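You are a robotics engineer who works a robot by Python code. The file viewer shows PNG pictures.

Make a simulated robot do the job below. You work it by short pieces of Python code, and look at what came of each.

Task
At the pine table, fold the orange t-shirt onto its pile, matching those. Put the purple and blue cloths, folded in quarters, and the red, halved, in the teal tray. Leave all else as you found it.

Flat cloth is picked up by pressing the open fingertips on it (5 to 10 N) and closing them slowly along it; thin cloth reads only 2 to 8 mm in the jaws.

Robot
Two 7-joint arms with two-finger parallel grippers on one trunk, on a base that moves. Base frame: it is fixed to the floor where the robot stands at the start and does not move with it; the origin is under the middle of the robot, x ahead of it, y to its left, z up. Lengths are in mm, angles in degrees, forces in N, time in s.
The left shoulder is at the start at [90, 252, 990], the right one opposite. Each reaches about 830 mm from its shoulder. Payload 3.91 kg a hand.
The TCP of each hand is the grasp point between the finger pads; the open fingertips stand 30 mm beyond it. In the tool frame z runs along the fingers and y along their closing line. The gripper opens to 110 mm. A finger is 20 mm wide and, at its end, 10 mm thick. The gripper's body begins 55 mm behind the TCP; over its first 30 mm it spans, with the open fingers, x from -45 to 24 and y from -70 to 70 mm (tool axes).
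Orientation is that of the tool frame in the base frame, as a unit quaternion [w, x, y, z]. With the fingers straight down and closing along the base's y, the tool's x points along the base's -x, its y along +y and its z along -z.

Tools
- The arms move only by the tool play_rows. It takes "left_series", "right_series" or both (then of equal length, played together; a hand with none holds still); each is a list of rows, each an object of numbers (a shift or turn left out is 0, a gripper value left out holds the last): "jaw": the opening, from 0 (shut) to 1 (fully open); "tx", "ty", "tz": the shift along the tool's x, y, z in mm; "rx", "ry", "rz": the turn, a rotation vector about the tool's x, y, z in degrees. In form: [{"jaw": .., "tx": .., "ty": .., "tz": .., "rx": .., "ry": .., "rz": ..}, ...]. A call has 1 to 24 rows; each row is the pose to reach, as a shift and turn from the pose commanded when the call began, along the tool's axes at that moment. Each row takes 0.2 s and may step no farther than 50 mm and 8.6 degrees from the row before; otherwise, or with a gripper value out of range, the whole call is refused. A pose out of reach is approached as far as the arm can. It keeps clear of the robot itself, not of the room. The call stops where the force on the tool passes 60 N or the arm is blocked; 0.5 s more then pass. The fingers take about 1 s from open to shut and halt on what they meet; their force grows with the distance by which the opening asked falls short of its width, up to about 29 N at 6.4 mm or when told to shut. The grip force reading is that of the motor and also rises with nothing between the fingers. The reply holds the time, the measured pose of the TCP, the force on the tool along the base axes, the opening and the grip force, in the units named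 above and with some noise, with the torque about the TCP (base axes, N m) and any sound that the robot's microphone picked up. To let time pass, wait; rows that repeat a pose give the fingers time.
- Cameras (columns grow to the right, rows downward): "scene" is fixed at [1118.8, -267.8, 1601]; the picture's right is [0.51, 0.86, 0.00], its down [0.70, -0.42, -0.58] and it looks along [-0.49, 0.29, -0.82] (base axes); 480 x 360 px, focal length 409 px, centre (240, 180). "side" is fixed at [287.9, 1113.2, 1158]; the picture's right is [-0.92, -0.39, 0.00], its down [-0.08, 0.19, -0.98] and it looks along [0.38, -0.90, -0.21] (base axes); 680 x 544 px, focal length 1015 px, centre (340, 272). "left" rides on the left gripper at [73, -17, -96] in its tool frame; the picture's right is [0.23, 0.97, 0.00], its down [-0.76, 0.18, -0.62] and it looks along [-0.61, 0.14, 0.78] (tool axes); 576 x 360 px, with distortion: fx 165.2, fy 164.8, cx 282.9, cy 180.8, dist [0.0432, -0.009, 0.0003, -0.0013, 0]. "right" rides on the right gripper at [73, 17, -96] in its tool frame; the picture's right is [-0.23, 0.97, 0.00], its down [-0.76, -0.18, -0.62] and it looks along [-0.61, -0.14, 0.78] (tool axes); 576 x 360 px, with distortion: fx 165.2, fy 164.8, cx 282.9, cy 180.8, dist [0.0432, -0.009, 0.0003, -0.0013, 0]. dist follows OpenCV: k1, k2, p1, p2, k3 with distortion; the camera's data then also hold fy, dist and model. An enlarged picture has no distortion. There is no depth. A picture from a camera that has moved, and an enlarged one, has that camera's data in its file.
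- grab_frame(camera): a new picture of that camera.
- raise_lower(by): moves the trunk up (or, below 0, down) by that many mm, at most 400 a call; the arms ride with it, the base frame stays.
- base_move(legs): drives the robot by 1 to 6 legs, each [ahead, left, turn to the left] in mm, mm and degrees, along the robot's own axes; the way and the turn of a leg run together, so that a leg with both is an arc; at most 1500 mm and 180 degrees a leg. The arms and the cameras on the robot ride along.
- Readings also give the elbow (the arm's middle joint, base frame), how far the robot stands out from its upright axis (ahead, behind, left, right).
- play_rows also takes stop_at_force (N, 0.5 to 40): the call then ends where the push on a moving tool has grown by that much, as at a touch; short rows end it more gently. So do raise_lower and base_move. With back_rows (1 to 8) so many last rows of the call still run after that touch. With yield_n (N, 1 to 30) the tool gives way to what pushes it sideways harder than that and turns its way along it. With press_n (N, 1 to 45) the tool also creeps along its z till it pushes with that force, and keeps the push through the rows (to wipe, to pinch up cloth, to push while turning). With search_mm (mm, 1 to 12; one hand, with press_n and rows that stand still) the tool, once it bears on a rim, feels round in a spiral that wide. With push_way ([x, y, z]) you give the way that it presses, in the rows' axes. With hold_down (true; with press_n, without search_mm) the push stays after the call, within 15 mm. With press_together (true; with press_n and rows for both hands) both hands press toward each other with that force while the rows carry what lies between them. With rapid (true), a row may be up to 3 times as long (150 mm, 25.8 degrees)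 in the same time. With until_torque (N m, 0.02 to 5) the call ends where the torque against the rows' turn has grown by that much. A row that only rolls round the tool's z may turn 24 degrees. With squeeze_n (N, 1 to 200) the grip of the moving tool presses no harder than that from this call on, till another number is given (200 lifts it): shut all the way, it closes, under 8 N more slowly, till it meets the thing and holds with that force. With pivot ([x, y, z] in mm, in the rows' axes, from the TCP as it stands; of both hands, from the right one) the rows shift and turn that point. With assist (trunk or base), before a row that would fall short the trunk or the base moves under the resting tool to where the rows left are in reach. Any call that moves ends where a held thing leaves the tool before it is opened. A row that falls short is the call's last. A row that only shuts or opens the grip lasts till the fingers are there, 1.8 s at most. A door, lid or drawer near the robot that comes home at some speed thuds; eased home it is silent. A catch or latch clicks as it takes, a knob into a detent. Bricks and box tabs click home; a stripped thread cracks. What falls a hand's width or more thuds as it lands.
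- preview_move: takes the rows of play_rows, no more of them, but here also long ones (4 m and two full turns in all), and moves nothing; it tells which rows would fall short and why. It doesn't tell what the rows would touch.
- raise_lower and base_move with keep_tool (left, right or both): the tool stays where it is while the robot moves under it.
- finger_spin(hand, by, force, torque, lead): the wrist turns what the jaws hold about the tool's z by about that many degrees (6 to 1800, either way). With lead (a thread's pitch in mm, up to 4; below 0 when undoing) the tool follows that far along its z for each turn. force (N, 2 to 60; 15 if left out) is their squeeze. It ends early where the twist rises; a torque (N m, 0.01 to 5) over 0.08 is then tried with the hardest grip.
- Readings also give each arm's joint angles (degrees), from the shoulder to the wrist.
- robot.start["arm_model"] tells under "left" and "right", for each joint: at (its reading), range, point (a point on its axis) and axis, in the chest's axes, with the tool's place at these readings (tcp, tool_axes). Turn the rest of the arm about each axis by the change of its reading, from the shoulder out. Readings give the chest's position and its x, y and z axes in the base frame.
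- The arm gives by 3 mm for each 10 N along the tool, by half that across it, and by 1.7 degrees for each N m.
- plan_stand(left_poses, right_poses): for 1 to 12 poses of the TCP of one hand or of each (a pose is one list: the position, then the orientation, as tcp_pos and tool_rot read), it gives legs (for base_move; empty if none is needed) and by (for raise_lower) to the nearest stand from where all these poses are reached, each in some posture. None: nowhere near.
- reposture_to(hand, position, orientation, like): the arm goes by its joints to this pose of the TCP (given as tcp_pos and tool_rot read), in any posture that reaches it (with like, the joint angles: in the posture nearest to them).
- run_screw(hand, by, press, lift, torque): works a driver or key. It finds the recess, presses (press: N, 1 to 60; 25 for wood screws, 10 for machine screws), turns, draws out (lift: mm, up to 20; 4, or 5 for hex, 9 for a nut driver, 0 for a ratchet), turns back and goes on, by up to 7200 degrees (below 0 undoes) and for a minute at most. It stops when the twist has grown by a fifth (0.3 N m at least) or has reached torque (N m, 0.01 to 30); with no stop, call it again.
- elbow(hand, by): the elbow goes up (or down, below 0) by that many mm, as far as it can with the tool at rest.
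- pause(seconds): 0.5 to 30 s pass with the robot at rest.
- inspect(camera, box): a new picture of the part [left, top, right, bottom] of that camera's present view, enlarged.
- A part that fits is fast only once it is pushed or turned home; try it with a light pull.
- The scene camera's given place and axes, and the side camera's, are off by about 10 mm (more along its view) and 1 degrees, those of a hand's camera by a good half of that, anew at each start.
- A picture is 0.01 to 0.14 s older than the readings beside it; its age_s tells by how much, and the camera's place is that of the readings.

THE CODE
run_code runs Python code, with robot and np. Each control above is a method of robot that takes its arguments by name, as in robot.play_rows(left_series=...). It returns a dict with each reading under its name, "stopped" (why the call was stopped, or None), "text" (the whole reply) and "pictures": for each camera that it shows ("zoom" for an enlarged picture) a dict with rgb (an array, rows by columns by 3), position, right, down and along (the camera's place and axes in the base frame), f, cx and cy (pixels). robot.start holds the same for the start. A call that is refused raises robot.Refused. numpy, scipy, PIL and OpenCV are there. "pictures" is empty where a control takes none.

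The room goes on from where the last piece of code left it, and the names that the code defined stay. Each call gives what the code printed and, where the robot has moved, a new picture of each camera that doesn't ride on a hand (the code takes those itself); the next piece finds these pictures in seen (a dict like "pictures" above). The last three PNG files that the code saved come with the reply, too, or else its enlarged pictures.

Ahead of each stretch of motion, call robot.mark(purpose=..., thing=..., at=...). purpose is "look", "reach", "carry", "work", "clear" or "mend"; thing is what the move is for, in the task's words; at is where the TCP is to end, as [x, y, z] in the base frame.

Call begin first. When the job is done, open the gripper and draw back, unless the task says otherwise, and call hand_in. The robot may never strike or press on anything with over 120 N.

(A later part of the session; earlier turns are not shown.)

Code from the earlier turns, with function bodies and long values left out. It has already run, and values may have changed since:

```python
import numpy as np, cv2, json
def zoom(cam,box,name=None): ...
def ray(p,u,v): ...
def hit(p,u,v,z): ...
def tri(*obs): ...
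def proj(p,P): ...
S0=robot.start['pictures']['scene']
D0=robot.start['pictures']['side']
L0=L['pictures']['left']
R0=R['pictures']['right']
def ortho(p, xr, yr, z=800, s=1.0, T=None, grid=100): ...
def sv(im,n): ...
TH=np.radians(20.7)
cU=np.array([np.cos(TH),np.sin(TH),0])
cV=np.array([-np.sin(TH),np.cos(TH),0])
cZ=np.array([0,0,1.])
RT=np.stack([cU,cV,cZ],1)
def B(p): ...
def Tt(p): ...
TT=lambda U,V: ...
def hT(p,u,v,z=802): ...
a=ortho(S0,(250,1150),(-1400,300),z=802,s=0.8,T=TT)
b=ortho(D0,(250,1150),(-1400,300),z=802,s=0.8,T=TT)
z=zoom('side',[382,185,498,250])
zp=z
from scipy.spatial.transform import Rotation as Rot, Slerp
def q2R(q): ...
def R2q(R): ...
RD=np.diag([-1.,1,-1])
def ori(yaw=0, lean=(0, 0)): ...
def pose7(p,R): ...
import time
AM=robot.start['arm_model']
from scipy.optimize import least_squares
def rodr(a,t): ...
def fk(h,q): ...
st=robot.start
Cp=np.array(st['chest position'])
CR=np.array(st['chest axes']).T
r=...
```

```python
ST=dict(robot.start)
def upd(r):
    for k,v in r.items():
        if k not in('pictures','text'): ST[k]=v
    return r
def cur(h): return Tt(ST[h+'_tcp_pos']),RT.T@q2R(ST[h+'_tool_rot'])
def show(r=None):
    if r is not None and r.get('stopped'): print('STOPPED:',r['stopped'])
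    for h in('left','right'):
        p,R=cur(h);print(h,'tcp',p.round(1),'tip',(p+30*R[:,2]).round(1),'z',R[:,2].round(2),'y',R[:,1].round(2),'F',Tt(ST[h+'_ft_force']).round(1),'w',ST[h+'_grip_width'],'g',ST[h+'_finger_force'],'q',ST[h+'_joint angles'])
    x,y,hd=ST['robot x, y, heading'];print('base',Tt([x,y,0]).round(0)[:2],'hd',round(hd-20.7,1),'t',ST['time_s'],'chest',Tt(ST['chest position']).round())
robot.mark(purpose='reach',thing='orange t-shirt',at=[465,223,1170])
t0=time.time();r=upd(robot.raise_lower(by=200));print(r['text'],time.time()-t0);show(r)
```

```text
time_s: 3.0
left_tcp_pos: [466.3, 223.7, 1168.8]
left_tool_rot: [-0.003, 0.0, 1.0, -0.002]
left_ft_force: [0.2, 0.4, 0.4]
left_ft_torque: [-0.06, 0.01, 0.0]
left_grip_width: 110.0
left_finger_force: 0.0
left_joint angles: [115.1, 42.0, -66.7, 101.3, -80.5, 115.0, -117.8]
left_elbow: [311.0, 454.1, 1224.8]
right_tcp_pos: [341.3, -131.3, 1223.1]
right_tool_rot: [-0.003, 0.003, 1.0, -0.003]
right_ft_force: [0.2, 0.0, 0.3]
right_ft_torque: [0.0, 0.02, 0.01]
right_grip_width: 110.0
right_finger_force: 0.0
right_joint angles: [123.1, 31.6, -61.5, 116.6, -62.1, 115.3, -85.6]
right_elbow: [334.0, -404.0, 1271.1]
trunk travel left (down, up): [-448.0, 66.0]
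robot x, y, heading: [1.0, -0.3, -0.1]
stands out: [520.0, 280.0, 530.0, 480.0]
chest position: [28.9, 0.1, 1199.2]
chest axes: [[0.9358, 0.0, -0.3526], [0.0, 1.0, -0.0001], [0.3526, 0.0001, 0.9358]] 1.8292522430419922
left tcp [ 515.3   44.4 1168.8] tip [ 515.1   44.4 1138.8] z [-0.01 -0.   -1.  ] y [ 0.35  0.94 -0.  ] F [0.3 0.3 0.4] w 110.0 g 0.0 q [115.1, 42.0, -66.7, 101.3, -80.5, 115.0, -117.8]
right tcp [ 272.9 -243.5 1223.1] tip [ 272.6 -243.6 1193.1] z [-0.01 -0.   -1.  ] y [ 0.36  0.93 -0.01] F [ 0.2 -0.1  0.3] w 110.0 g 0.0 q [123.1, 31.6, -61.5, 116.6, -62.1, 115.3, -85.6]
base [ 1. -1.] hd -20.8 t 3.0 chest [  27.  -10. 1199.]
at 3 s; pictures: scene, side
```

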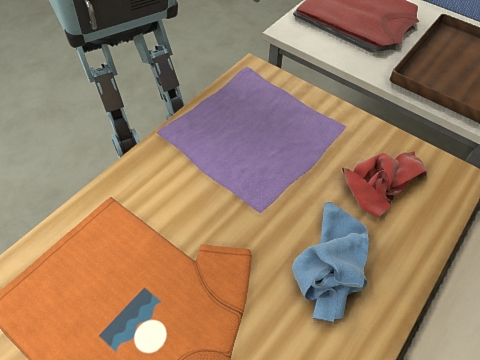

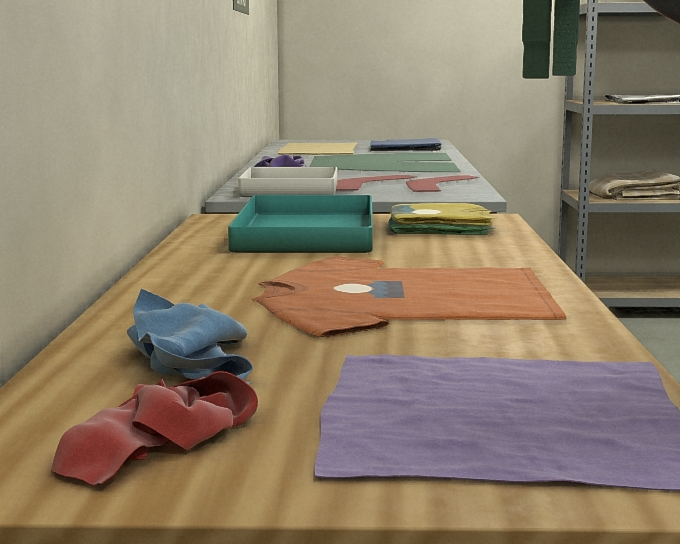

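```python
def fkJ(h,q):
    m=AM[h];R=np.eye(3);t=np.zeros(3);pts=[];ax=[]
    for i in range(7):
        p=np.array(m['point'][i]);pts.append(R@p+t);ax.append(R@np.array(m['axis'][i]))
        Ri=rodr(m['axis'][i],np.radians(q[i]-m['at'][i]))
        t=R@(p-Ri@p)+t;R=R@Ri
    P=R@np.array(m['tcp'])+t;pts=np.array(pts);ax=np.array(ax)
    J=np.vstack([np.cross(ax,P-pts).T,ax.T*200])
    return P,R@np.array(m['tool_axes']).T,pts,J
def rv(R):
    w=np.array([R[2,1]-R[1,2],R[0,2]-R[2,0],R[1,0]-R[0,1]])/2;s=np.linalg.norm(w);c=(np.trace(R)-1)/2
    return w*(np.arctan2(s,c)/s if s>1e-8 else 1)
def ik(h,P,R,q0,it=40,mg=4):
    rg=np.array(AM[h]['range']);lo=rg[:,0]+mg;hi=rg[:,1]-mg;q=np.clip(np.array(q0,float),lo,hi)
    for k in range(it):
        p,r,pts,J=fkJ(h,q);e=np.r_[P-p,200*rv(R@r.T)]
        n=np.linalg.norm(e)
        if n<0.5: break
        if n>120:e=e*120/n
        W=np.ones(7)
        for _ in range(3):
            Jw=J*W;dq=np.degrees(Jw.T@np.linalg.solve(Jw@Jw.T+100*np.eye(6),e))
            bad=((q<=lo+1e-6)&(dq<0))|((q>=hi-1e-6)&(dq>0))
            if not bad.any():break
            W[bad]=0
        q=np.clip(q+dq,lo,hi)
    return q,n,pts
def chestT(ub,vb,psi,cp=None,ca=None):
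    cp=np.array([28,0,1199.]) if cp is None else cp
    pit=20.65 if ca is None else ca
    Rz=Rot.from_euler('z',psi,degrees=True).as_matrix()
    return np.array([ub,vb,0])+Rz@cp,Rz@Rot.from_euler('y',pit,degrees=True).as_matrix()
def boxd(p):
    d=np.maximum(np.maximum(np.array([-150,-175,-420])-p,p-np.array([100,175,130])),0);return np.linalg.norm(d)
def evalpath(h,poses,stand,q0=None):
    cp,cr=chestT(*stand);q=q0 if q0 is not None else [80,45,-60,90,-70,70,-90];out=[]
    for i,(p,R) in enumerate(poses):
        P=cr.T@(np.array(p)-cp);Rr=cr.T@R
        q,n,pts=ik(h,P,Rr,q,it=60 if i==0 else 25)
        cl=min(boxd(P)-40,boxd(P-100*Rr[:,2])-80,boxd(P-96*Rr[:,2]+73*Rr[:,0])-35,boxd(pts[5])-65,boxd((pts[5]+pts[3])/2)-60)
        out.append((q.copy(),n,cl,[cp+cr@x for x in (pts[3],pts[5],P)]))
    return out
def tp(tip,R): return (np.array(tip,float)-30*R[:,2],R)
def flip_path(u,lu,yaw,lh):
    return [tp((u,v,z),ori(0,(0,lv))@RD@ori(yaw,(l,0))) for v,z,lv,l in[(-682,802,0,lu),(-730,1000,0,(lu+lh)/2),(-760,1180,0,lh),(-620,1020,-20,(lu+lh)/2),(-400,815,-35,lu),(-650,802,0,lu)]]
res=[];t0=time.time()
for psi in(-60,-40,-20,0,20,40,60):
  umax=285-max(-33*np.cos(np.radians(psi))+172*abs(np.sin(np.radians(psi))),30)
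  for ub in(umax,umax-70):
    for vb in range(-1000,-150,100):
      for far in(['left'] if psi<0 else['right'] if psi>0 else['left','right']):
        near='left' if far=='right' else 'right'
        a=evalpath(far,flip_path(810,20,0,35),(ub,vb,psi))
        ea=max(x[1] for x in a)
        if ea>40: continue
        b=evalpath(near,flip_path(410,0,0,15),(ub,vb,psi))
        res.append((round(ea),round(max(x[1] for x in b)),round(min(x[2] for x in b)),psi,round(ub),vb,far))
for x in sorted(res,key=lambda x:x[0]+x[1]+max(0,30-x[2]))[:25]:print(x)
print(time.time()-t0)
```

```text
(0, 63, 10, -60, 153, -300, 'left')
(0, 77, -7, -40, 200, -400, 'left')
(0, 95, -13, -20, 185, -500, 'left')
(0, 110, -37, -60, 153, -400, 'left')
(0, 141, -7, -40, 130, -500, 'left')
(0, 103, -45, 60, 153, -700, 'right')
(0, 144, -15, -60, 83, -400, 'left')
(0, 96, -65, -20, 255, -500, 'left')
(0, 127, -49, -40, 200, -500, 'left')
(0, 115, -61, 40, 200, -600, 'right')
(32, 104, -49, 0, 185, -600, 'left')
(0, 112, -77, 0, 255, -600, 'left')
(0, 159, -45, -20, 185, -600, 'left')
(0, 153, -72, -20, 255, -600, 'left')
(0, 149, -80, 20, 255, -500, 'right')
(5, 181, -49, 0, 185, -700, 'left')
(0, 196, -44, 20, 185, -500, 'right')
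(0, 209, -40, -40, 130, -600, 'left')
(0, 202, -54, -60, 83, -500, 'left')
(0, 184, -77, 0, 255, -700, 'left')
(0, 232, -41, -20, 185, -700, 'left')
(0, 294, -44, 20, 185, -400, 'right')
(13, 262, -65, -60, 83, -600, 'left')
(0, 279, -65, 60, 153, -600, 'right')
(3, 305, -65, 60, 153, -500, 'right')
3.508152961730957
at 3 s; pictures: none, as the robot has not moved
```

```python
def oriU(lu,lv,yaw=0):
    # lean toward +u first (about the closing axis), then swing about u
    return Rot.from_euler('x',lv,degrees=True).as_matrix()@ori(yaw,(lu,0))
def keys(far,lu,yaw,vt,lt,dl,sg=1):
    u=810 if far else 410
    V=lambda v:-595+sg*(v+595)
    v3=vt+365
    K=[(u,-682,802,lu,0),(u,(vt-682)/2,1000,lu,lt/2),(u,vt,1180,lu+dl,lt),(u,vt+180,1010,lu+dl/2,(lt-35)/2),(u,v3,815,lu,-35)]
    K+=[(730,v3-330,802,lu,0),(730,v3-20,825,lu,-35)] if far else [(u,v3-235,802,lu,0),(u,v3-110,820,lu,-35)]
    return [tp((a,V(b),c),oriU(d,sg*e,yaw)) for a,b,c,d,e in K]
res=[];t0=time.time()
for psi in(-60,-45,-30,-15):
  umax=290-max(-33*np.cos(np.radians(psi))+172*abs(np.sin(np.radians(psi))),30)
  for ub in(umax,umax-50):
    for vb in range(-550,-150,50):
      for vt in(-820,):
        best=[]
        for far,h in((1,'left'),(0,'right')):
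            bb=[]
            for lu in((20,) if far else(0,20)):
              for lt in(-30,-60):
                a=evalpath(h,keys(far,lu,0,vt,lt,0),(ub,vb,psi))
                bb.append((round(max(x[1] for x in a)+max(0,20-min(x[2] for x in a))),lu,lt,[round(x[1]) for x in a],[round(x[2]) for x in a] if not far else 0))
            best.append(min(bb))
        res.append((best[0][0]+best[1][0],psi,round(ub),vb,best))
for x in sorted(res,key=lambda x:x[0])[:14]:print(x)
print(time.time()-t0)
```

```text
(38, -60, 158, -300, [(15, 20, -60, [0, 0, 0, 0, 0, 15, 0], 0), (23, 20, -60, [0, 0, 0, 0, 0, 0, 0], [228, 180, 147, 61, -3, 232, 84])])
(54, -30, 183, -450, [(0, 20, -60, [0, 0, 0, 0, 0, 0, 0], 0), (54, 0, -60, [0, 0, 0, 0, 54, 0, 0], [164, 85, 54, 20, 31, 168, 58])])
(57, -30, 183, -400, [(32, 20, -60, [0, 0, 0, 0, 0, 32, 0], 0), (25, 0, -60, [0, 0, 0, 0, 25, 0, 0], [187, 109, 79, 44, 43, 191, 81])])
(58, -60, 108, -350, [(0, 20, -60, [0, 0, 0, 0, 0, 0, 0], 0), (58, 20, -60, [0, 0, 0, 0, 43, 0, 0], [224, 163, 133, 44, 5, 225, 67])])
(59, -45, 142, -350, [(37, 20, -60, [0, 0, 0, 0, 0, 37, 0], 0), (22, 20, -60, [0, 0, 0, 0, 14, 0, 0], [203, 140, 110, 45, 12, 208, 74])])
(62, -45, 142, -400, [(0, 20, -60, [0, 0, 0, 0, 0, 0, 0], 0), (62, 0, -60, [0, 0, 0, 0, 62, 0, 1], [214, 149, 115, 52, 37, 215, 83])])
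(65, -30, 233, -400, [(27, 20, -60, [0, 0, 0, 0, 0, 27, 0], 0), (38, 0, -30, [0, 5, 0, 0, 26, 0, 0], [147, 92, 90, 11, 7, 151, 41])])
(66, -45, 192, -400, [(0, 20, -60, [0, 0, 0, 0, 0, 0, 0], 0), (66, 0, -60, [0, 0, 0, 0, 56, 0, 0], [193, 116, 84, 19, 10, 197, 49])])
(76, -60, 158, -350, [(8, 20, -60, [0, 0, 0, 0, 0, 0, 8], 0), (68, 0, -60, [0, 0, 0, 0, 60, 0, 6], [229, 166, 132, 45, 11, 229, 71])])
(87, -30, 233, -450, [(0, 20, -60, [0, 0, 0, 0, 0, 0, 0], 0), (87, 0, -30, [0, 9, 0, 0, 54, 0, 0], [124, 72, 51, -13, -9, 127, 17])])
(95, -45, 142, -450, [(0, 20, -60, [0, 0, 0, 0, 0, 0, 0], 0), (95, 0, -60, [0, 0, 0, 20, 90, 0, 29], [199, 116, 84, 24, 15, 196, 61])])
(100, -30, 183, -500, [(0, 20, -60, [0, 0, 0, 0, 0, 0, 0], 0), (100, 0, -30, [0, 0, 0, 0, 84, 0, 19], [140, 79, 60, 5, 8, 144, 44])])
(114, -45, 192, -450, [(0, 20, -60, [0, 0, 0, 0, 0, 0, 0], 0), (114, 0, -60, [0, 0, 0, 12, 83, 0, 23], [169, 83, 49, -10, -11, 174, 28])])
(118, -60, 108, -400, [(0, 20, -60, [0, 0, 0, 0, 0, 0, 0], 0), (118, 0, -60, [0, 0, 0, 46, 100, 0, 46], [216, 149, 115, 38, 2, 211, 64])])
7.458575248718262
at 3 s; pictures: none, as the robot has not moved
```

```python
def base_now():
    x,y,hd=ST['robot x, y, heading'];p=Tt([x,y,0]);return p[0],p[1],hd-20.7
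def leg_to(u,v,psi):
    u0,v0,p0=base_now();a=np.radians(p0);d=np.array([[np.cos(a),np.sin(a)],[-np.sin(a),np.cos(a)]])@np.array([u-u0,v-v0]);t=np.radians(psi-p0)
    if abs(t)>1e-3:
        V=np.array([[np.sin(t),-(1-np.cos(t))],[1-np.cos(t),np.sin(t)]])/t;d=np.linalg.solve(V,d)
    return [round(float(d[0]),1),round(float(d[1]),1),round(float(psi-p0),1)]
def mark(purpose,thing,p): robot.mark(purpose=purpose,thing=thing,at=[round(float(x),1) for x in B(p)])
def grab(c):
    r=robot.grab_frame(camera=c);return r['pictures'][c]
def big(p,n,s=2): sv(cv2.resize(p['rgb'],None,fx=s,fy=s,interpolation=cv2.INTER_CUBIC),n)
mark('reach','orange t-shirt',(419,-683,1223))
lg=leg_to(185,-420,-32);print(lg)
r=upd(robot.base_move(legs=[lg]));show(r)
L1=grab('left');R1=grab('right');big(L1,'l.png');big(R1,'r.png')
```

```text
[352.0, -294.2, -11.2]
left tcp [ 697.4 -470.7 1170.7] tip [ 697.3 -470.8 1140.7] z [-0.01 -0.   -1.  ] y [ 0.52  0.85 -0.  ] F [-0.1  0.  -0.1] w 110.0 g 0.0 q [115.2, 42.0, -66.6, 101.3, -80.4, 115.1, -117.8]
right tcp [ 406.1 -708.7 1223.8] tip [ 405.9 -708.8 1193.8] z [-0.01 -0.   -1.  ] y [ 0.52  0.85 -0.  ] F [-0.1  0.   0.2] w 110.0 g 0.0 q [123.2, 31.6, -61.4, 116.7, -62.1, 115.3, -85.5]
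base [ 182. -419.] hd -31.4 t 6.4 chest [ 208. -434. 1199.]
at 6 s; pictures: scene, side, l.png, r.png
```

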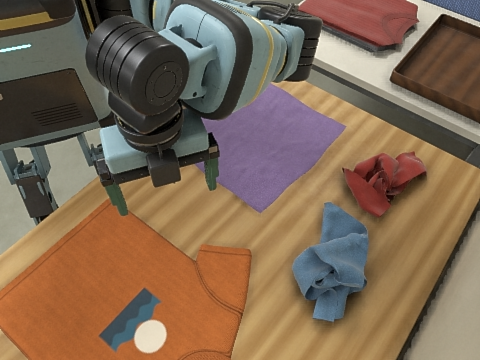

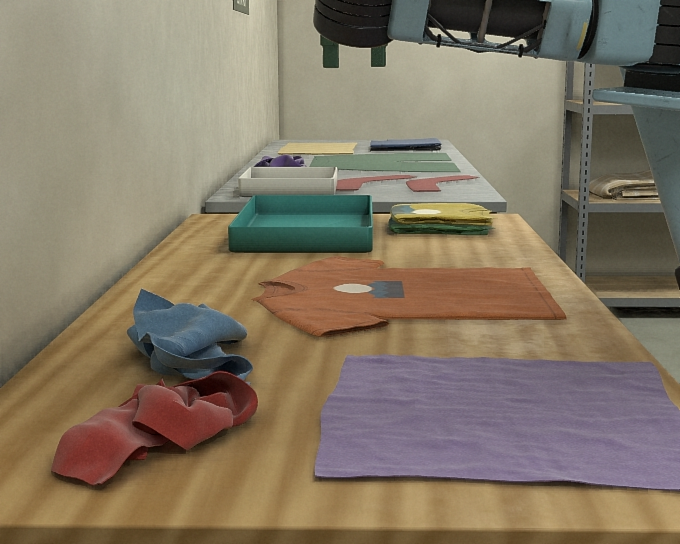

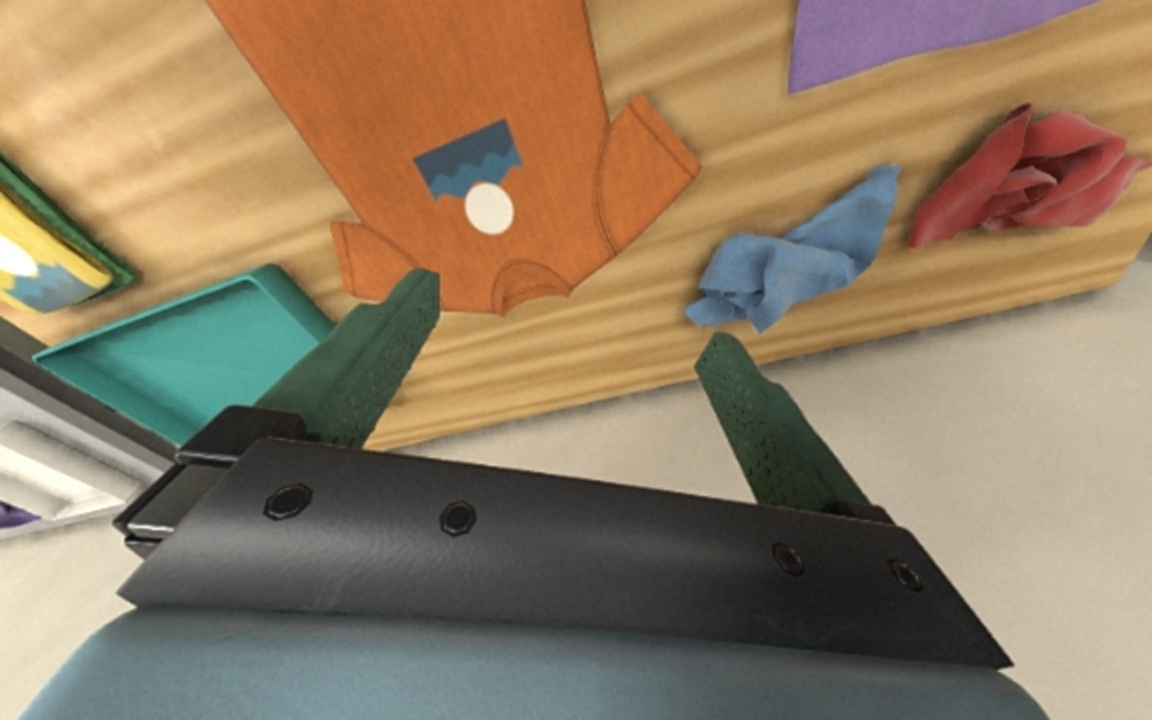

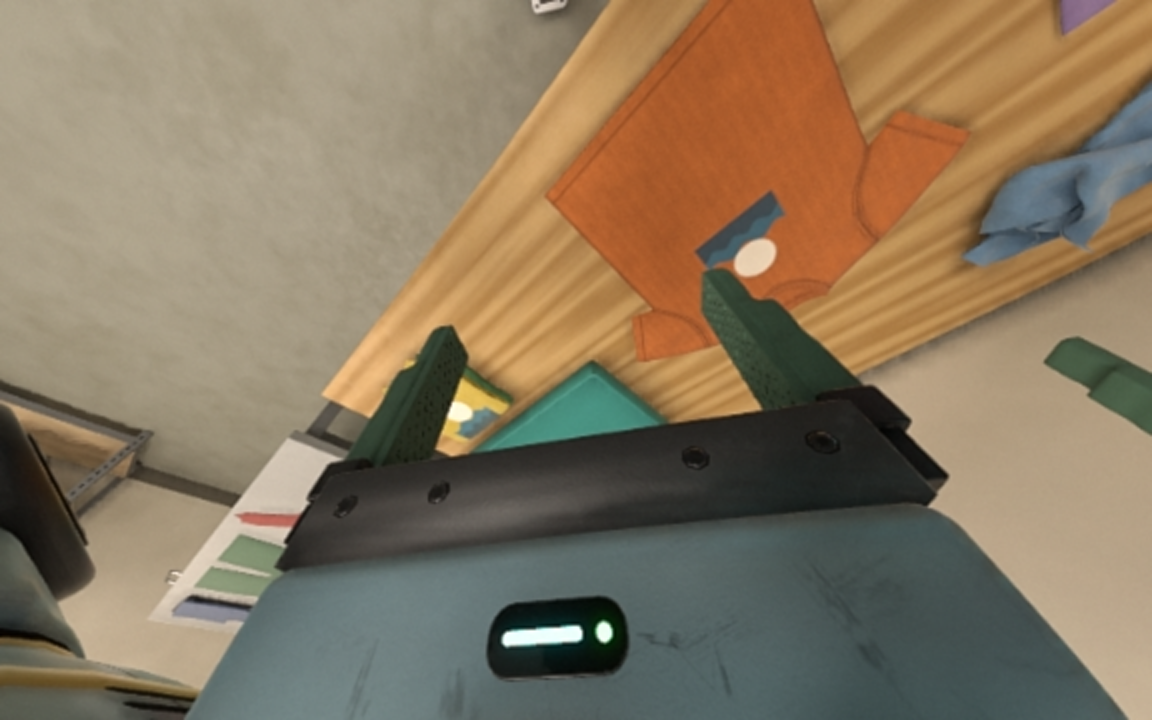

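```python
a=ortho(L1,(300,1100),(-1400,200),z=803,s=0.8,T=TT);b=ortho(R1,(300,1100),(-1400,200),z=803,s=0.8,T=TT)
sv(np.vstack([a,b]),'o1.png')
zr=zoom('right',[180,165,280,235]);zl=zoom('left',[0,70,110,190])
sv(np.hstack([ortho(x,(350,750),(-1350,-1000),z=845,s=1.4,T=TT,grid=50) for x in(zr,zl,zp)]),'o2.png')
sv(cv2.resize(np.vstack([zr['rgb'],zl['rgb']]),None,fx=1.5,fy=1.5),'z1.png')
```

```text
at 6 s; pictures: o1.png, o2.png, z1.png
```

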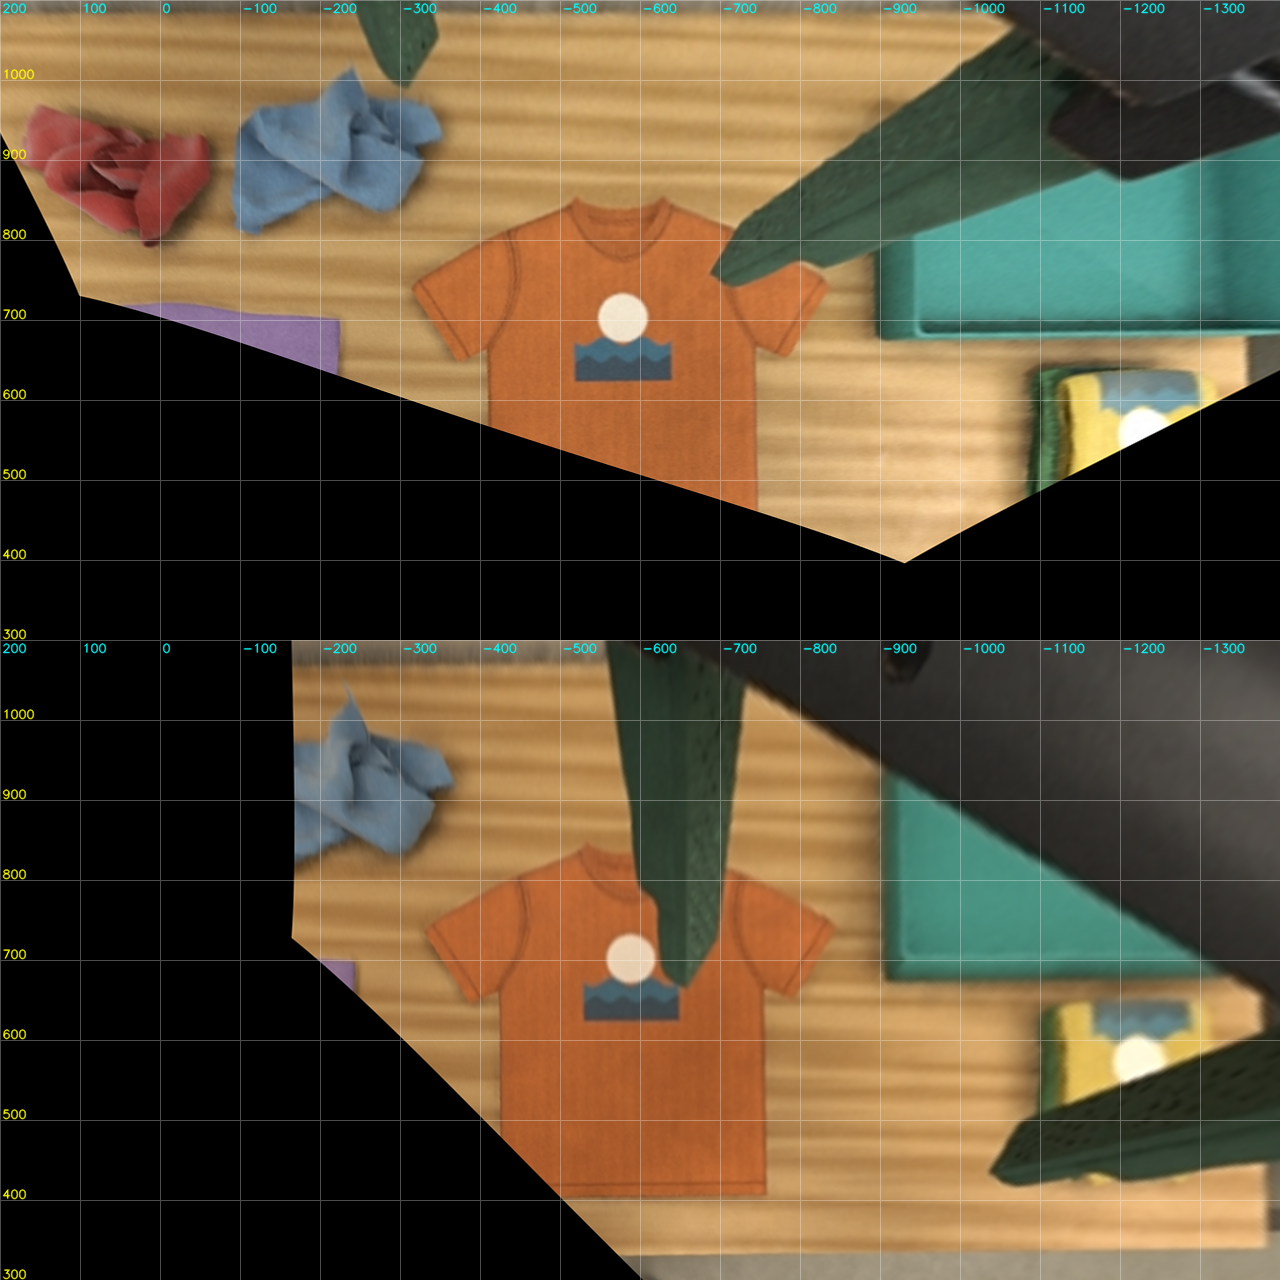

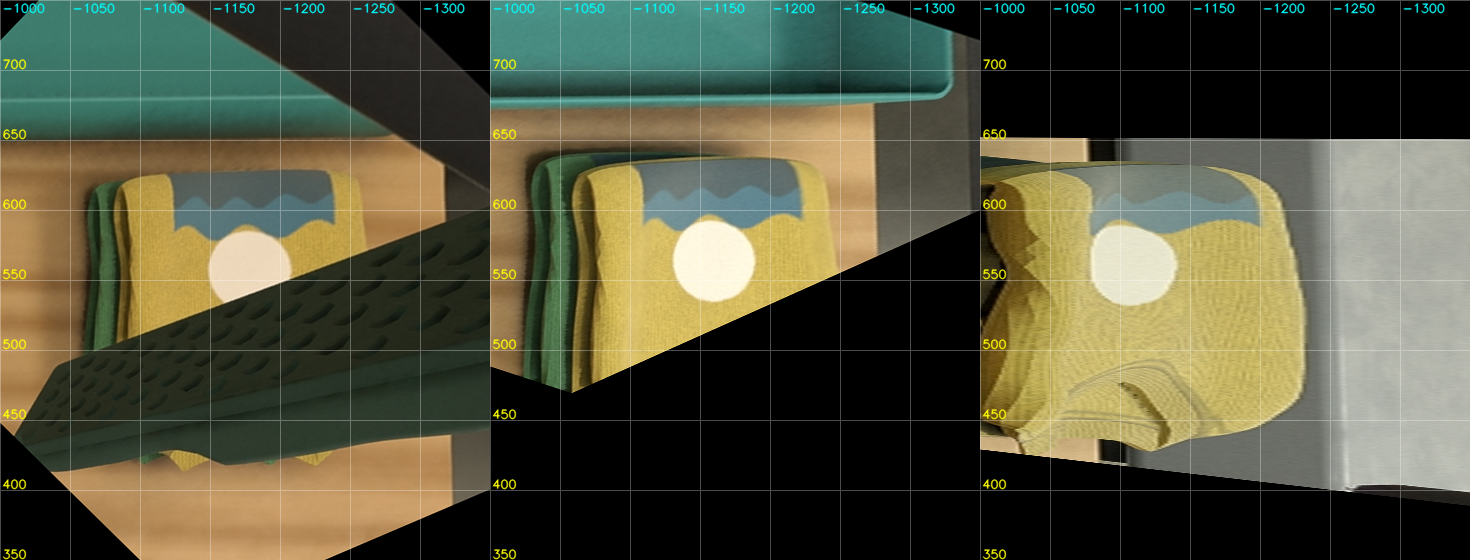

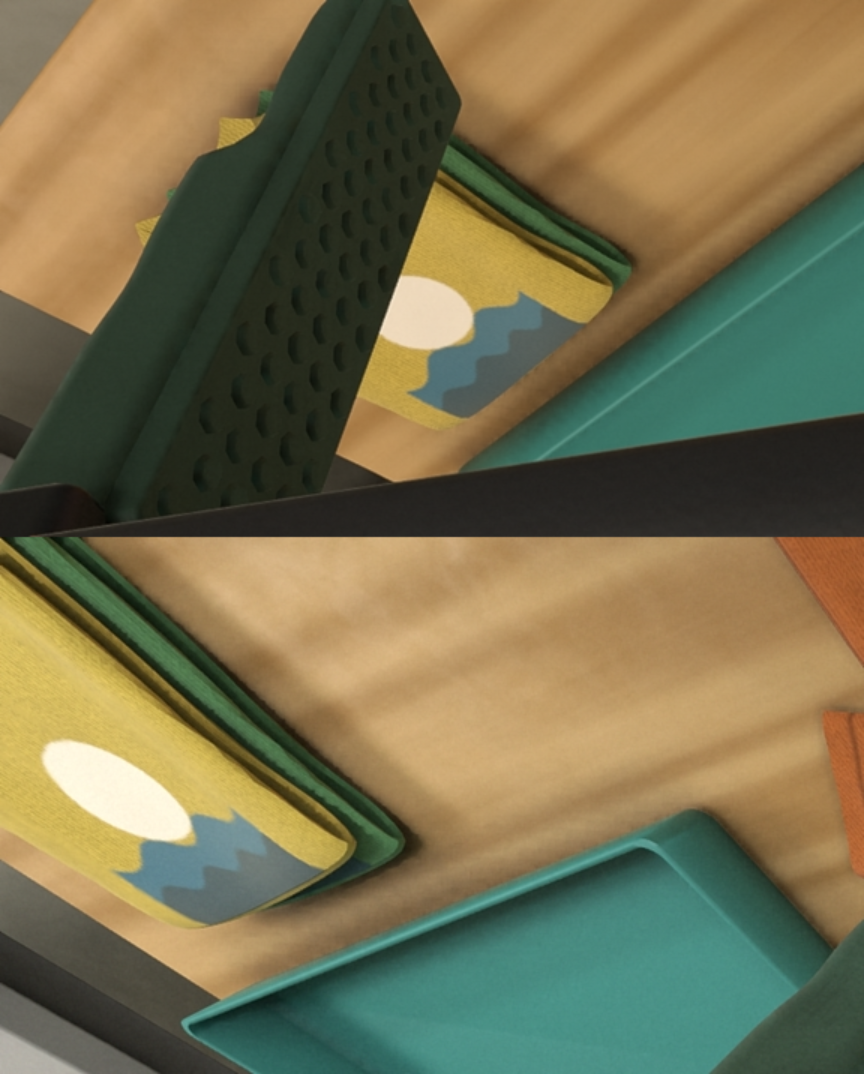

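```python
def toolpts(h,w=55):
    p=np.array(ST[h+'_tcp_pos']);R=q2R(ST[h+'_tool_rot'])
    return np.array([p+R@np.array([x,s*y,30]) for s in(-1,1) for x,y in((10,w),(-10,w),(-10,w+10),(10,w+10))])
ims=[];FZ={}
for h,boxes in(('left',[[190,115,250,165],[330,150,390,200]]),('right',[[195,145,255,195],[330,118,390,168]])):
    row=[]
    for i,bx in enumerate(boxes):
        z=zoom(h,bx);FZ[h,i]=z;im=z['rgb'].copy();u,v=proj(z,toolpts(h))
        for a,b in zip(u,v): cv2.circle(im,(int(a),int(b)),3,(255,0,0),-1)
        print(h,i,[(round(a),round(b)) for a,b in zip(u,v)][4*i:4*i+4],z['f'])
        row.append(im)
    ims.append(np.hstack(row))
sv(np.vstack(ims),'z1.png')
z=zoom('scene',[90,140,240,240]);ZS1=z;im=cv2.resize(z['rgb'],None,fx=2,fy=2,interpolation=cv2.INTER_CUBIC);u,v=proj(z,toolpts('left'))
for a,b in zip(u,v): cv2.circle(im,(int(2*a),int(2*b)),2,(255,0,0),-1)
print(np.c_[u,v].round())
sv(im,'z2.png')
```

```text
left 0 [(258, 134), (261, 289), (174, 273), (163, 113)] 1188.0
left 1 [(187, 79), (118, 204), (187, 218), (261, 95)] 1186.1
right 0 [(252, 106), (320, 231), (251, 244), (178, 121)] 1184.2
right 1 [(209, 105), (207, 260), (293, 244), (304, 85)] 1189.9
[[130. 221.]
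 [140. 261.]
 [115. 268.]
 [106. 228.]
 [384. 148.]
 [398. 184.]
 [421. 177.]
 [406. 141.]]
at 6 s; pictures: z1.png, z2.png
```

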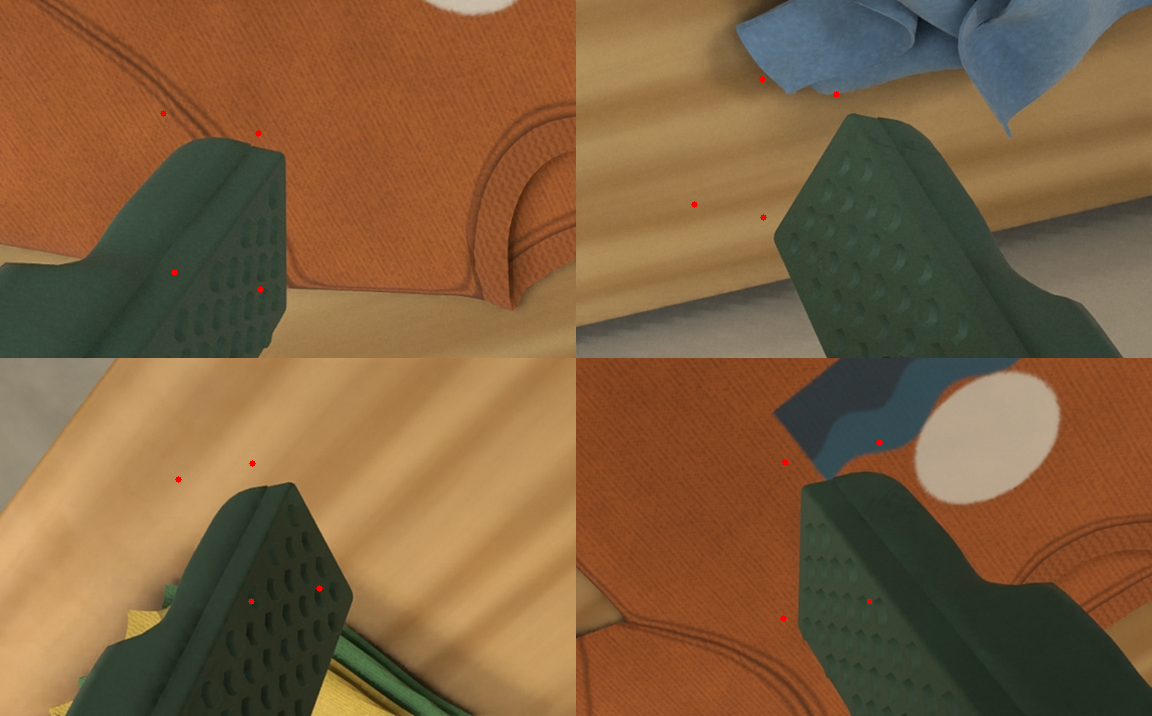

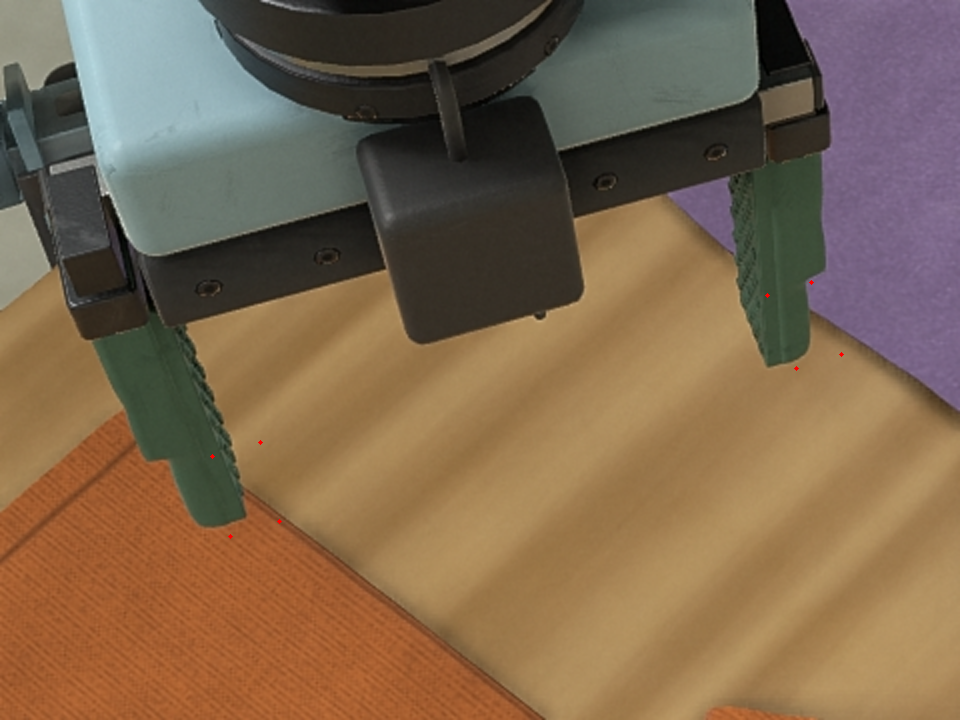

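```python
def chroma(im):
    f=np.log(im.astype(np.float32)+8);return cv2.GaussianBlur(np.dstack([f[...,0]-f[...,1],f[...,2]-f[...,1],0.3*f[...,1]]),(0,0),1.5)
def patch(p,c,hs,z): return chroma(ortho(p,(c[0]-hs,c[0]+hs),(c[1]-hs,c[1]+hs),z=z,s=1,T=TT,grid=0))
def match(pr,cr,p,c,z=803,hs=26,sr=22):
    t=patch(pr,cr,hs,z);im=patch(p,c,hs+sr,z);m=cv2.matchTemplate(im,t,cv2.TM_CCOEFF_NORMED);_,mx,_,l=cv2.minMaxLoc(m)
    return np.array([c[0]-(l[1]-sr),c[1]-(l[0]-sr)]),mx
views={'S0':(S0,'scene',None),'D0':(D0,'side',None),'L0':(L0,'left',robot.start),'R0':(R0,'right',robot.start),'L1':(L1,'left',dict(ST)),'R1':(R1,'right',dict(ST))}
feat={'sun':('S0',(692,-593),['D0','L1','R1','L0'],42),'prL':('S0',(615,-535),['D0','L1','R1'],26),'prR':('S0',(615,-654),['D0','L1','R1'],26),
'hemL':('S0',(394,-432),['D0','R0'],26),'slT':('S0',(730,-337),['L1','R1'],26),'slB':('S0',(640,-392),['L1','R1'],26),
'pFR':('S0',(692,-250),['D0','L1','R1'],22),'pFL':('S0',(711,103),['D0','L0','R0'],22),'pNR':('S0',(335,-225),['R0','D0'],16),'slBR':('L1',(654,-784),['R1'],24)}
OBS=[];P0={}
for n,(rf,c,others,hs) in feat.items():
    P0[n]=B((c[0],c[1],803));OBS.append((n,rf,[float(x) for x in proj(views[rf][0],P0[n])]))
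    for o in others:
        c2,mx=match(views[rf][0],c,views[o][0],(c[0]+5,c[1]+8) if rf=='S0' else c,hs=hs);print(n,o,c2-c,round(mx,2))
        if mx>0.75: OBS.append((n,o,[float(x) for x in proj(views[o][0],B((c2[0],c2[1],803)))]))
TOBS=[('left',FZ['left',0],(10,-55,30),(286,156)),('left',FZ['left',0],(-10,-55,30),(286,312)),('left',FZ['left',1],(10,55,30),(276,113)),('left',FZ['left',1],(-10,55,30),(197,237)),
('right',FZ['right',0],(10,-55,30),(293,125)),('right',FZ['right',0],(-10,-55,30),(353,239)),('right',FZ['right',1],(10,55,30),(227,129)),('right',FZ['right',1],(-10,55,30),(223,269))]
def tw(h,t,S=None):
    S=S or ST;return np.array(S[h+'_tcp_pos'])+q2R(S[h+'_tool_rot'])@np.array(t,float)
KOBS=[(h,z,tw(h,t),uv,0.3) for h,z,t,uv in TOBS]
KOBS+=[('scene',ZS1,tw('left',(-10,-55,30)),(122.5,258.5),3),('scene',ZS1,tw('left',(-10,55,30)),(384,183),3)]
def corr(p,d):
    A=np.stack([p['right'],p['down'],p['along']],1);A2=A@Rot.from_rotvec(np.radians(d[3:])).as_matrix();q=dict(p)
    q['position']=np.array(p['position'])+A@d[:3];q['right'],q['down'],q['along']=A2.T;return q
cams=['scene','side','left','right'];names=list(P0)
def rdist(p,uv,P):
    o,d=ray(p,*uv);e=(P-o)-d*((P-o)@d);return e
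def resid(x):
    C={c:x[6*i:6*i+6] for i,c in enumerate(cams)};zt=x[24];Pt={n:x[25+3*i:28+3*i] for i,n in enumerate(names)};r=[]
    for c in cams:
        s=(10,1) if c in('scene','side') else(6,0.6);r+=list(C[c]/np.array([s[0],s[0],s[0]*1.5,s[1],s[1],s[1]]))
    for n,vw,uv in OBS:
        p,c,_=views[vw];r+=list(rdist(corr(p,C[c]),uv,Pt[n])/(1.5 if c=='scene' else 2.5))
    for n in names: r.append((Pt[n][2]-zt)/1.5)
    for c,z,P,uv,s in KOBS: r+=list(rdist(corr(z,C[c]),uv,P)/s)
    return np.array(r)
x0=np.r_[np.zeros(24),803,np.concatenate([P0[n] for n in names])]
sol=least_squares(resid,x0,loss='soft_l1');CAL={c:sol.x[6*i:6*i+6] for i,c in enumerate(cams)}
print({c:CAL[c].round(1) for c in cams},sol.x[24],np.abs(sol.fun).max(),sol.fun.std())
for i,n in enumerate(names):print(n,Tt(sol.x[25+3*i:28+3*i]).round(1))
```

```text
sun D0 [ 6 -4] 0.86
sun L1 [11 15] 0.88
sun R1 [9 6] 0.89
sun L0 [ 9 12] 0.86
prL D0 [ 6 -1] 0.98
prL L1 [ 9 16] 1.0
prL R1 [10  5] 1.0
prR D0 [6 2] 0.97
prR L1 [ 9 15] 1.0
prR R1 [9 5] 0.99
hemL D0 [ 6 16] 0.95
hemL R0 [ 6 12] 0.96
slT L1 [ 9 21] 0.98
slT R1 [4 4] 0.94
slB L1 [ 7 19] 0.99
slB R1 [4 3] 0.98
pFR D0 [ 4 14] 0.98
pFR L1 [ 8 26] 1.0
pFR R1 [6 7] 0.99
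pFL D0 [ 3 25] 0.93
pFL L0 [ 9 30] 0.98
pFL R0 [-4 11] 0.7
pNR R0 [6 8] 0.89
pNR D0 [3 2] 0.97
slBR R1 [-2 -8] 0.98
{'scene': array([ 1.7,  0.7, -5. ,  0.1,  0.5, -0.6]), 'side': array([ 1.5, -1.9, -2.3, -0.3, -0.2,  0. ]), 'left': array([-5.3, -4.8,  9.4, -0.1, -0.5, -0.3]), 'right': array([-3.8, -1.5, -3.9, -0.1,  0.1,  0.2])} 798.7880569201334 1.7974092500530978 0.43331978580535285
sun [ 701.3 -586.7  799.5]
prL [ 623.9 -528.5  799.3]
prR [ 624.1 -648.3  798.6]
hemL [ 400.3 -425.7  798. ]
slT [ 737.4 -327.7  798.7]
slB [ 646.8 -384.   798.4]
pFR [ 698.7 -238.7  798.9]
pFL [715.1 122.4 798.5]
pNR [ 340.1 -217.8  799.3]
slBR [ 652.9 -793.3  798.6]
at 6 s; pictures: none, as the robot has not moved
```

```python
from scipy.interpolate import PchipInterpolator,CubicSpline
from scipy.spatial.transform import RotationSpline
ZT=796.0
def cam(c): return corr(grab(c),CAL[c])
def zm(c,box): return corr(zoom(c,box),CAL[c])
def tip(h): p,R=cur(h);return p+30*R[:,2]
def dense(h,wps,start=None,n=400):
    # wps: (tip position, R or None, jaw mm or None), table frame; even parameter per waypoint
    p,R=start or cur(h);P=[p+30*R[:,2]];Rs=[R];J=[JAW[h]]
    for w in wps:
        P.append(np.array(w[0],float));Rs.append(w[1] if len(w)>1 and w[1] is not None else Rs[-1]);J.append(w[2] if len(w)>2 and w[2] is not None else J[-1])
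    k=np.arange(len(P));s=np.linspace(0,k[-1],n)
    Pd=PchipInterpolator(k,np.array(P))(s)
    Rd=Slerp(k,Rot.from_matrix(np.array(Rs)))(s).as_matrix()
    return Pd-30*Rd[:,:,2],Rd,np.interp(s,k,J)
JAW={'left':110.,'right':110.}
def plan(left=None,right=None,step=38,astep=7,nmin=2,ease=True,starts={}):
    D={h:dense(h,w,starts.get(h)) for h,w in(('left',left),('right',right)) if w}
    c=np.zeros(399)
    for h,(P,R,J) in D.items():
        c=np.maximum(c,np.linalg.norm(np.diff(P,axis=0),axis=1)/step)
        c=np.maximum(c,np.degrees((Rot.from_matrix(R[:-1]).inv()*Rot.from_matrix(R[1:])).magnitude())/astep)
        c=np.maximum(c,np.abs(np.diff(J))/25)
    S=np.r_[0,np.cumsum(c+1e-6)];n=max(nmin,int(np.ceil(S[-1]+(1 if ease else 0))))
    w=np.ones(n)
    if ease and n>2:w[0]=w[-1]=0.5
    t=np.cumsum(w)/w.sum()*S[-1];idx=np.clip(np.round(np.interp(t,S,np.arange(400))).astype(int),0,399)
    return {h:[(P[i],R[i],J[i]) for i in idx] for h,(P,R,J) in D.items()}
def rows(h,seq,jaw=True):
    p0,R0_=cur(h);out=[]
    for p,R,j in seq:
        t=R0_.T@(p-p0);w=np.degrees(Rot.from_matrix(R0_.T@R).as_rotvec())
        d=dict(tx=t[0],ty=t[1],tz=t[2],rx=w[0],ry=w[1],rz=w[2])
        if jaw:d['jaw']=min(1,max(0,j/110))
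        out.append({k:round(float(v),3) for k,v in d.items()})
    return out
def ser(pl,a=0,b=None):
    return {h+'_series':rows(h,s[a:b],jaw=any(abs(x[2]-JAW[h])>0.5 for x in s[a:b])) for h,s in pl.items()}
def prev(pl):
    n=len(next(iter(pl.values())));k=int(np.ceil(n/24))
    p2={h:s[::-1][::k][::-1] for h,s in pl.items()}
    r=robot.preview_move(**ser(p2));print('rows',n,'|',r['text']);return r
def run(pl,**kw):
    n=len(next(iter(pl.values())));k=int(np.ceil(n/24));m=int(np.ceil(n/k))
    for a in range(0,n,m):
        r=upd(robot.play_rows(**ser(pl,a,a+m),**kw))
        for h,s in pl.items():JAW[h]=float(s[a:a+m][-1][2])
        err={h:round(float(np.linalg.norm(cur(h)[0]-s[a:a+m][-1][0])),1) for h,s in pl.items()}
        if r['stopped'] or (max(err.values())>12 and not kw):
            print('!!',r['stopped'],err,r['text'][:600]);return False
    if 'sound' in r['text'] or 'heard' in r['text']:print(r['text'])
    return True
def chk(h,seq):
    cp=Tt(ST['chest position']);cr=RT.T@np.array(ST['chest axes']).T;q=ST[h+'_joint angles'];o=[]
    for p,R,j in seq:
        q,n,pts=ik(h,cr.T@(p-cp),cr.T@R,q,mg=1);o.append(round(n))
    return o,q.round()
RL=oriU(15,0);RR=oriU(0,0)
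pl=plan(left=[((780,-620,960),oriU(12,0,-8),70),((812,-674,850),RL,50)],right=[((410,-690,980),oriU(0,0,-8),70),((415,-674,850),RR,50)])
prev(pl)
fl=plan(left=[((812,-674,799),RL),((812,-730,1000),oriU(15,-30)),((830,-780,1175),oriU(15,-60)),((840,-600,1000),oriU(15,-45)),((840,-430,815),oriU(15,-30))],
        right=[((415,-674,799),RR),((415,-730,1000),oriU(0,-30)),((433,-780,1175),oriU(0,-60)),((443,-600,1000),oriU(0,-45)),((443,-430,815),oriU(0,-30))],starts={h:pl[h][-1][:2] for h in pl})
prev({h:pl[h]+fl[h] for h in pl})
for h in pl:print(chk(h,pl[h]+fl[h]))
```

```text
rows 11 | every row is in reach
rows 38 | right hand would fall short: row 16, 17, 18, 19 (row 16: the arm would meet the robot's body; short by 35.0 mm and 2.0 degrees; no clear posture reaches the last pose from here; it does with the base 0.0 mm ahead and 100.0 to the left; it does with the tool turned by [28.0, 11.0, 0.0] degrees about the base axes; with assist the robot looks for a place from which the rows are in reach)
([0, 0, 0, 0, 0, 0, 0, 0, 0, 0, 0, 0, 0, 0, 0, 0, 0, 0, 0, 0, 0, 0, 0, 0, 0, 0, 0, 0, 0, 0, 0, 0, 0, 0, 0, 0, 0, 0], array([  71.,   61.,  -70.,   94., -111.,   43., -111.]))
([0, 0, 0, 0, 0, 0, 0, 0, 0, 0, 0, 0, 0, 0, 0, 0, 0, 0, 0, 0, 0, 0, 0, 0, 0, 0, 0, 0, 0, 0, 0, 0, 0, 2, 11, 18, 25, 27], array([  78.,  -22., -104.,   90., -124.,  114.,  -97.]))
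at 6 s; pictures: scene, side
```

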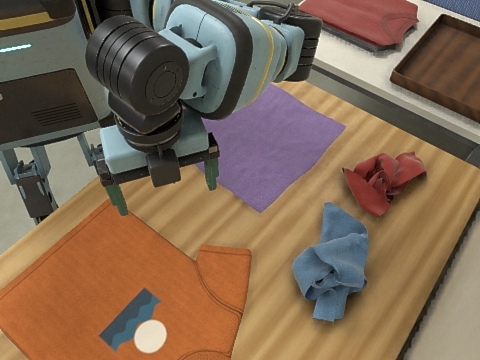

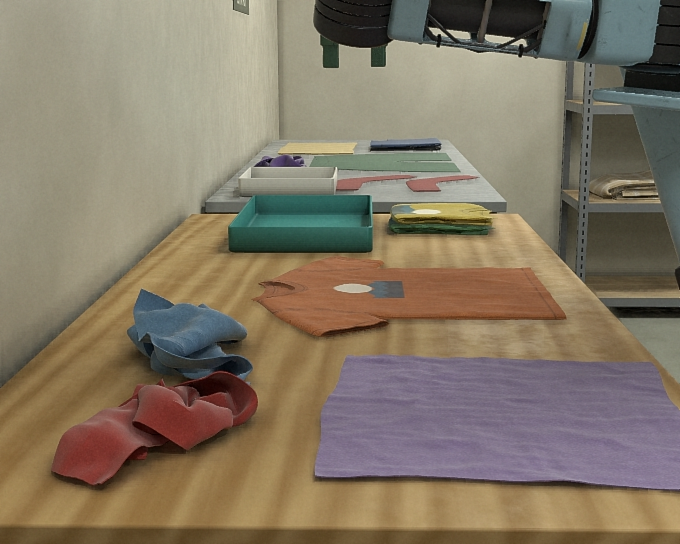

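```python
fl=plan(left=[((812,-674,799),RL),((815,-750,1000),oriU(15,-30)),((835,-830,1175),oriU(15,-60)),((850,-650,1000),oriU(15,-45)),((850,-480,815),oriU(15,-28))],
        right=[((415,-674,799),RR),((418,-750,1000),oriU(0,-30)),((438,-830,1175),oriU(0,-60)),((453,-650,1000),oriU(0,-45)),((453,-480,815),oriU(0,-28))],starts={h:pl[h][-1][:2] for h in pl})
prev({h:pl[h]+fl[h] for h in pl})
mark('reach','orange t-shirt',(415,-674,829))
t0=time.time();run(pl);show();print(time.time()-t0)
Lc=cam('left');Rc=cam('right')
def om(p,ur,vr,z=799,s=2,grid=50,pts=()):
    im=ortho(p,ur,vr,z=z,s=s,T=TT,grid=grid)
    for q in pts: cv2.circle(im,(int((vr[1]-q[1])*s),int((ur[1]-q[0])*s)),3,(255,0,255),-1)
    return im
sv(np.hstack([om(Lc,(700,900),(-860,-500),pts=[(812,-649),(812,-699)]),om(Rc,(350,550),(-800,-500),pts=[(415,-649),(415,-699)])]),'o1.png')
```

```text
rows 38 | right hand would fall short: row 18, 19 (row 18: the arm would meet the robot's body; short by 18.0 mm and 1.0 degrees; no clear posture reaches the last pose from here; it does with the base 71.0 mm ahead and 71.0 to the left; it does with the tool turned by [7.0, 13.0, -5.0] degrees about the base axes; with assist the robot looks for a place from which the rows are in reach)
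left tcp [ 804.3 -674.3  878.9] tip [ 812.  -674.3  849.9] z [ 0.26 -0.   -0.97] y [-0.  1. -0.] F [-0.3 -0.2  0.2] w 50.0 g 0.1 q [99.8, 5.9, -94.5, 46.4, -108.9, 74.4, -103.8]
right tcp [ 414.7 -674.6  879.2] tip [ 414.7 -674.8  849.2] z [-0. -0. -1.] y [-0.  1. -0.] F [-0.5 -0.1  0. ] w 49.6 g 0.1 q [97.4, 31.7, -100.5, 126.1, -109.7, 83.0, -114.7]
base [ 182. -420.] hd -31.4 t 9.0 chest [ 208. -435. 1199.]
1.5005607604980469
at 9 s; pictures: scene, side, o1.png
```

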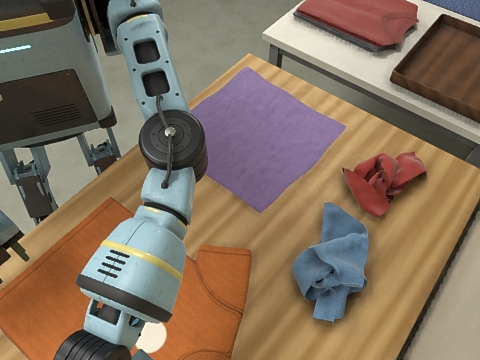

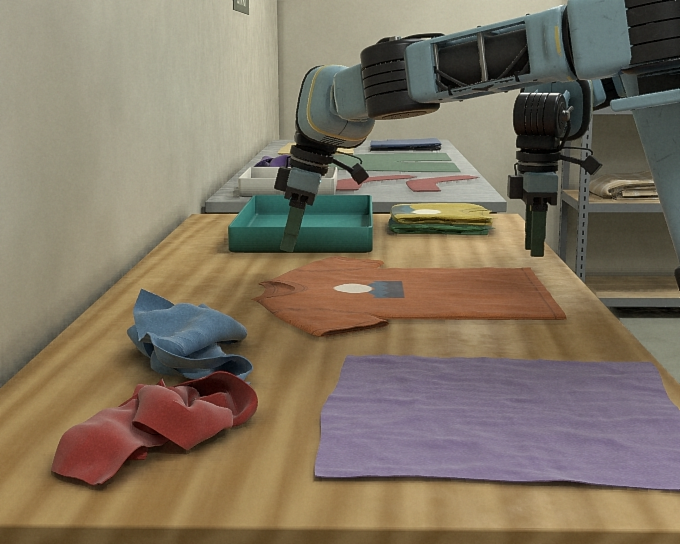

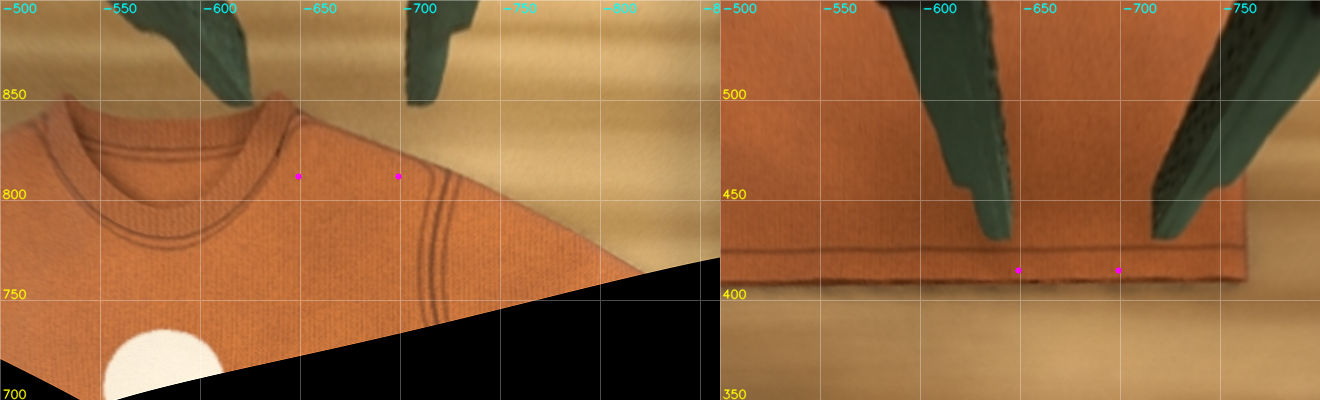

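```python
sv(np.hstack([om(Lc,(350,900),(-880,-300),s=1.2),om(Rc,(350,900),(-880,-300),s=1.2)]),'o1.png')
```

```text
at 9 s; pictures: o1.png
```

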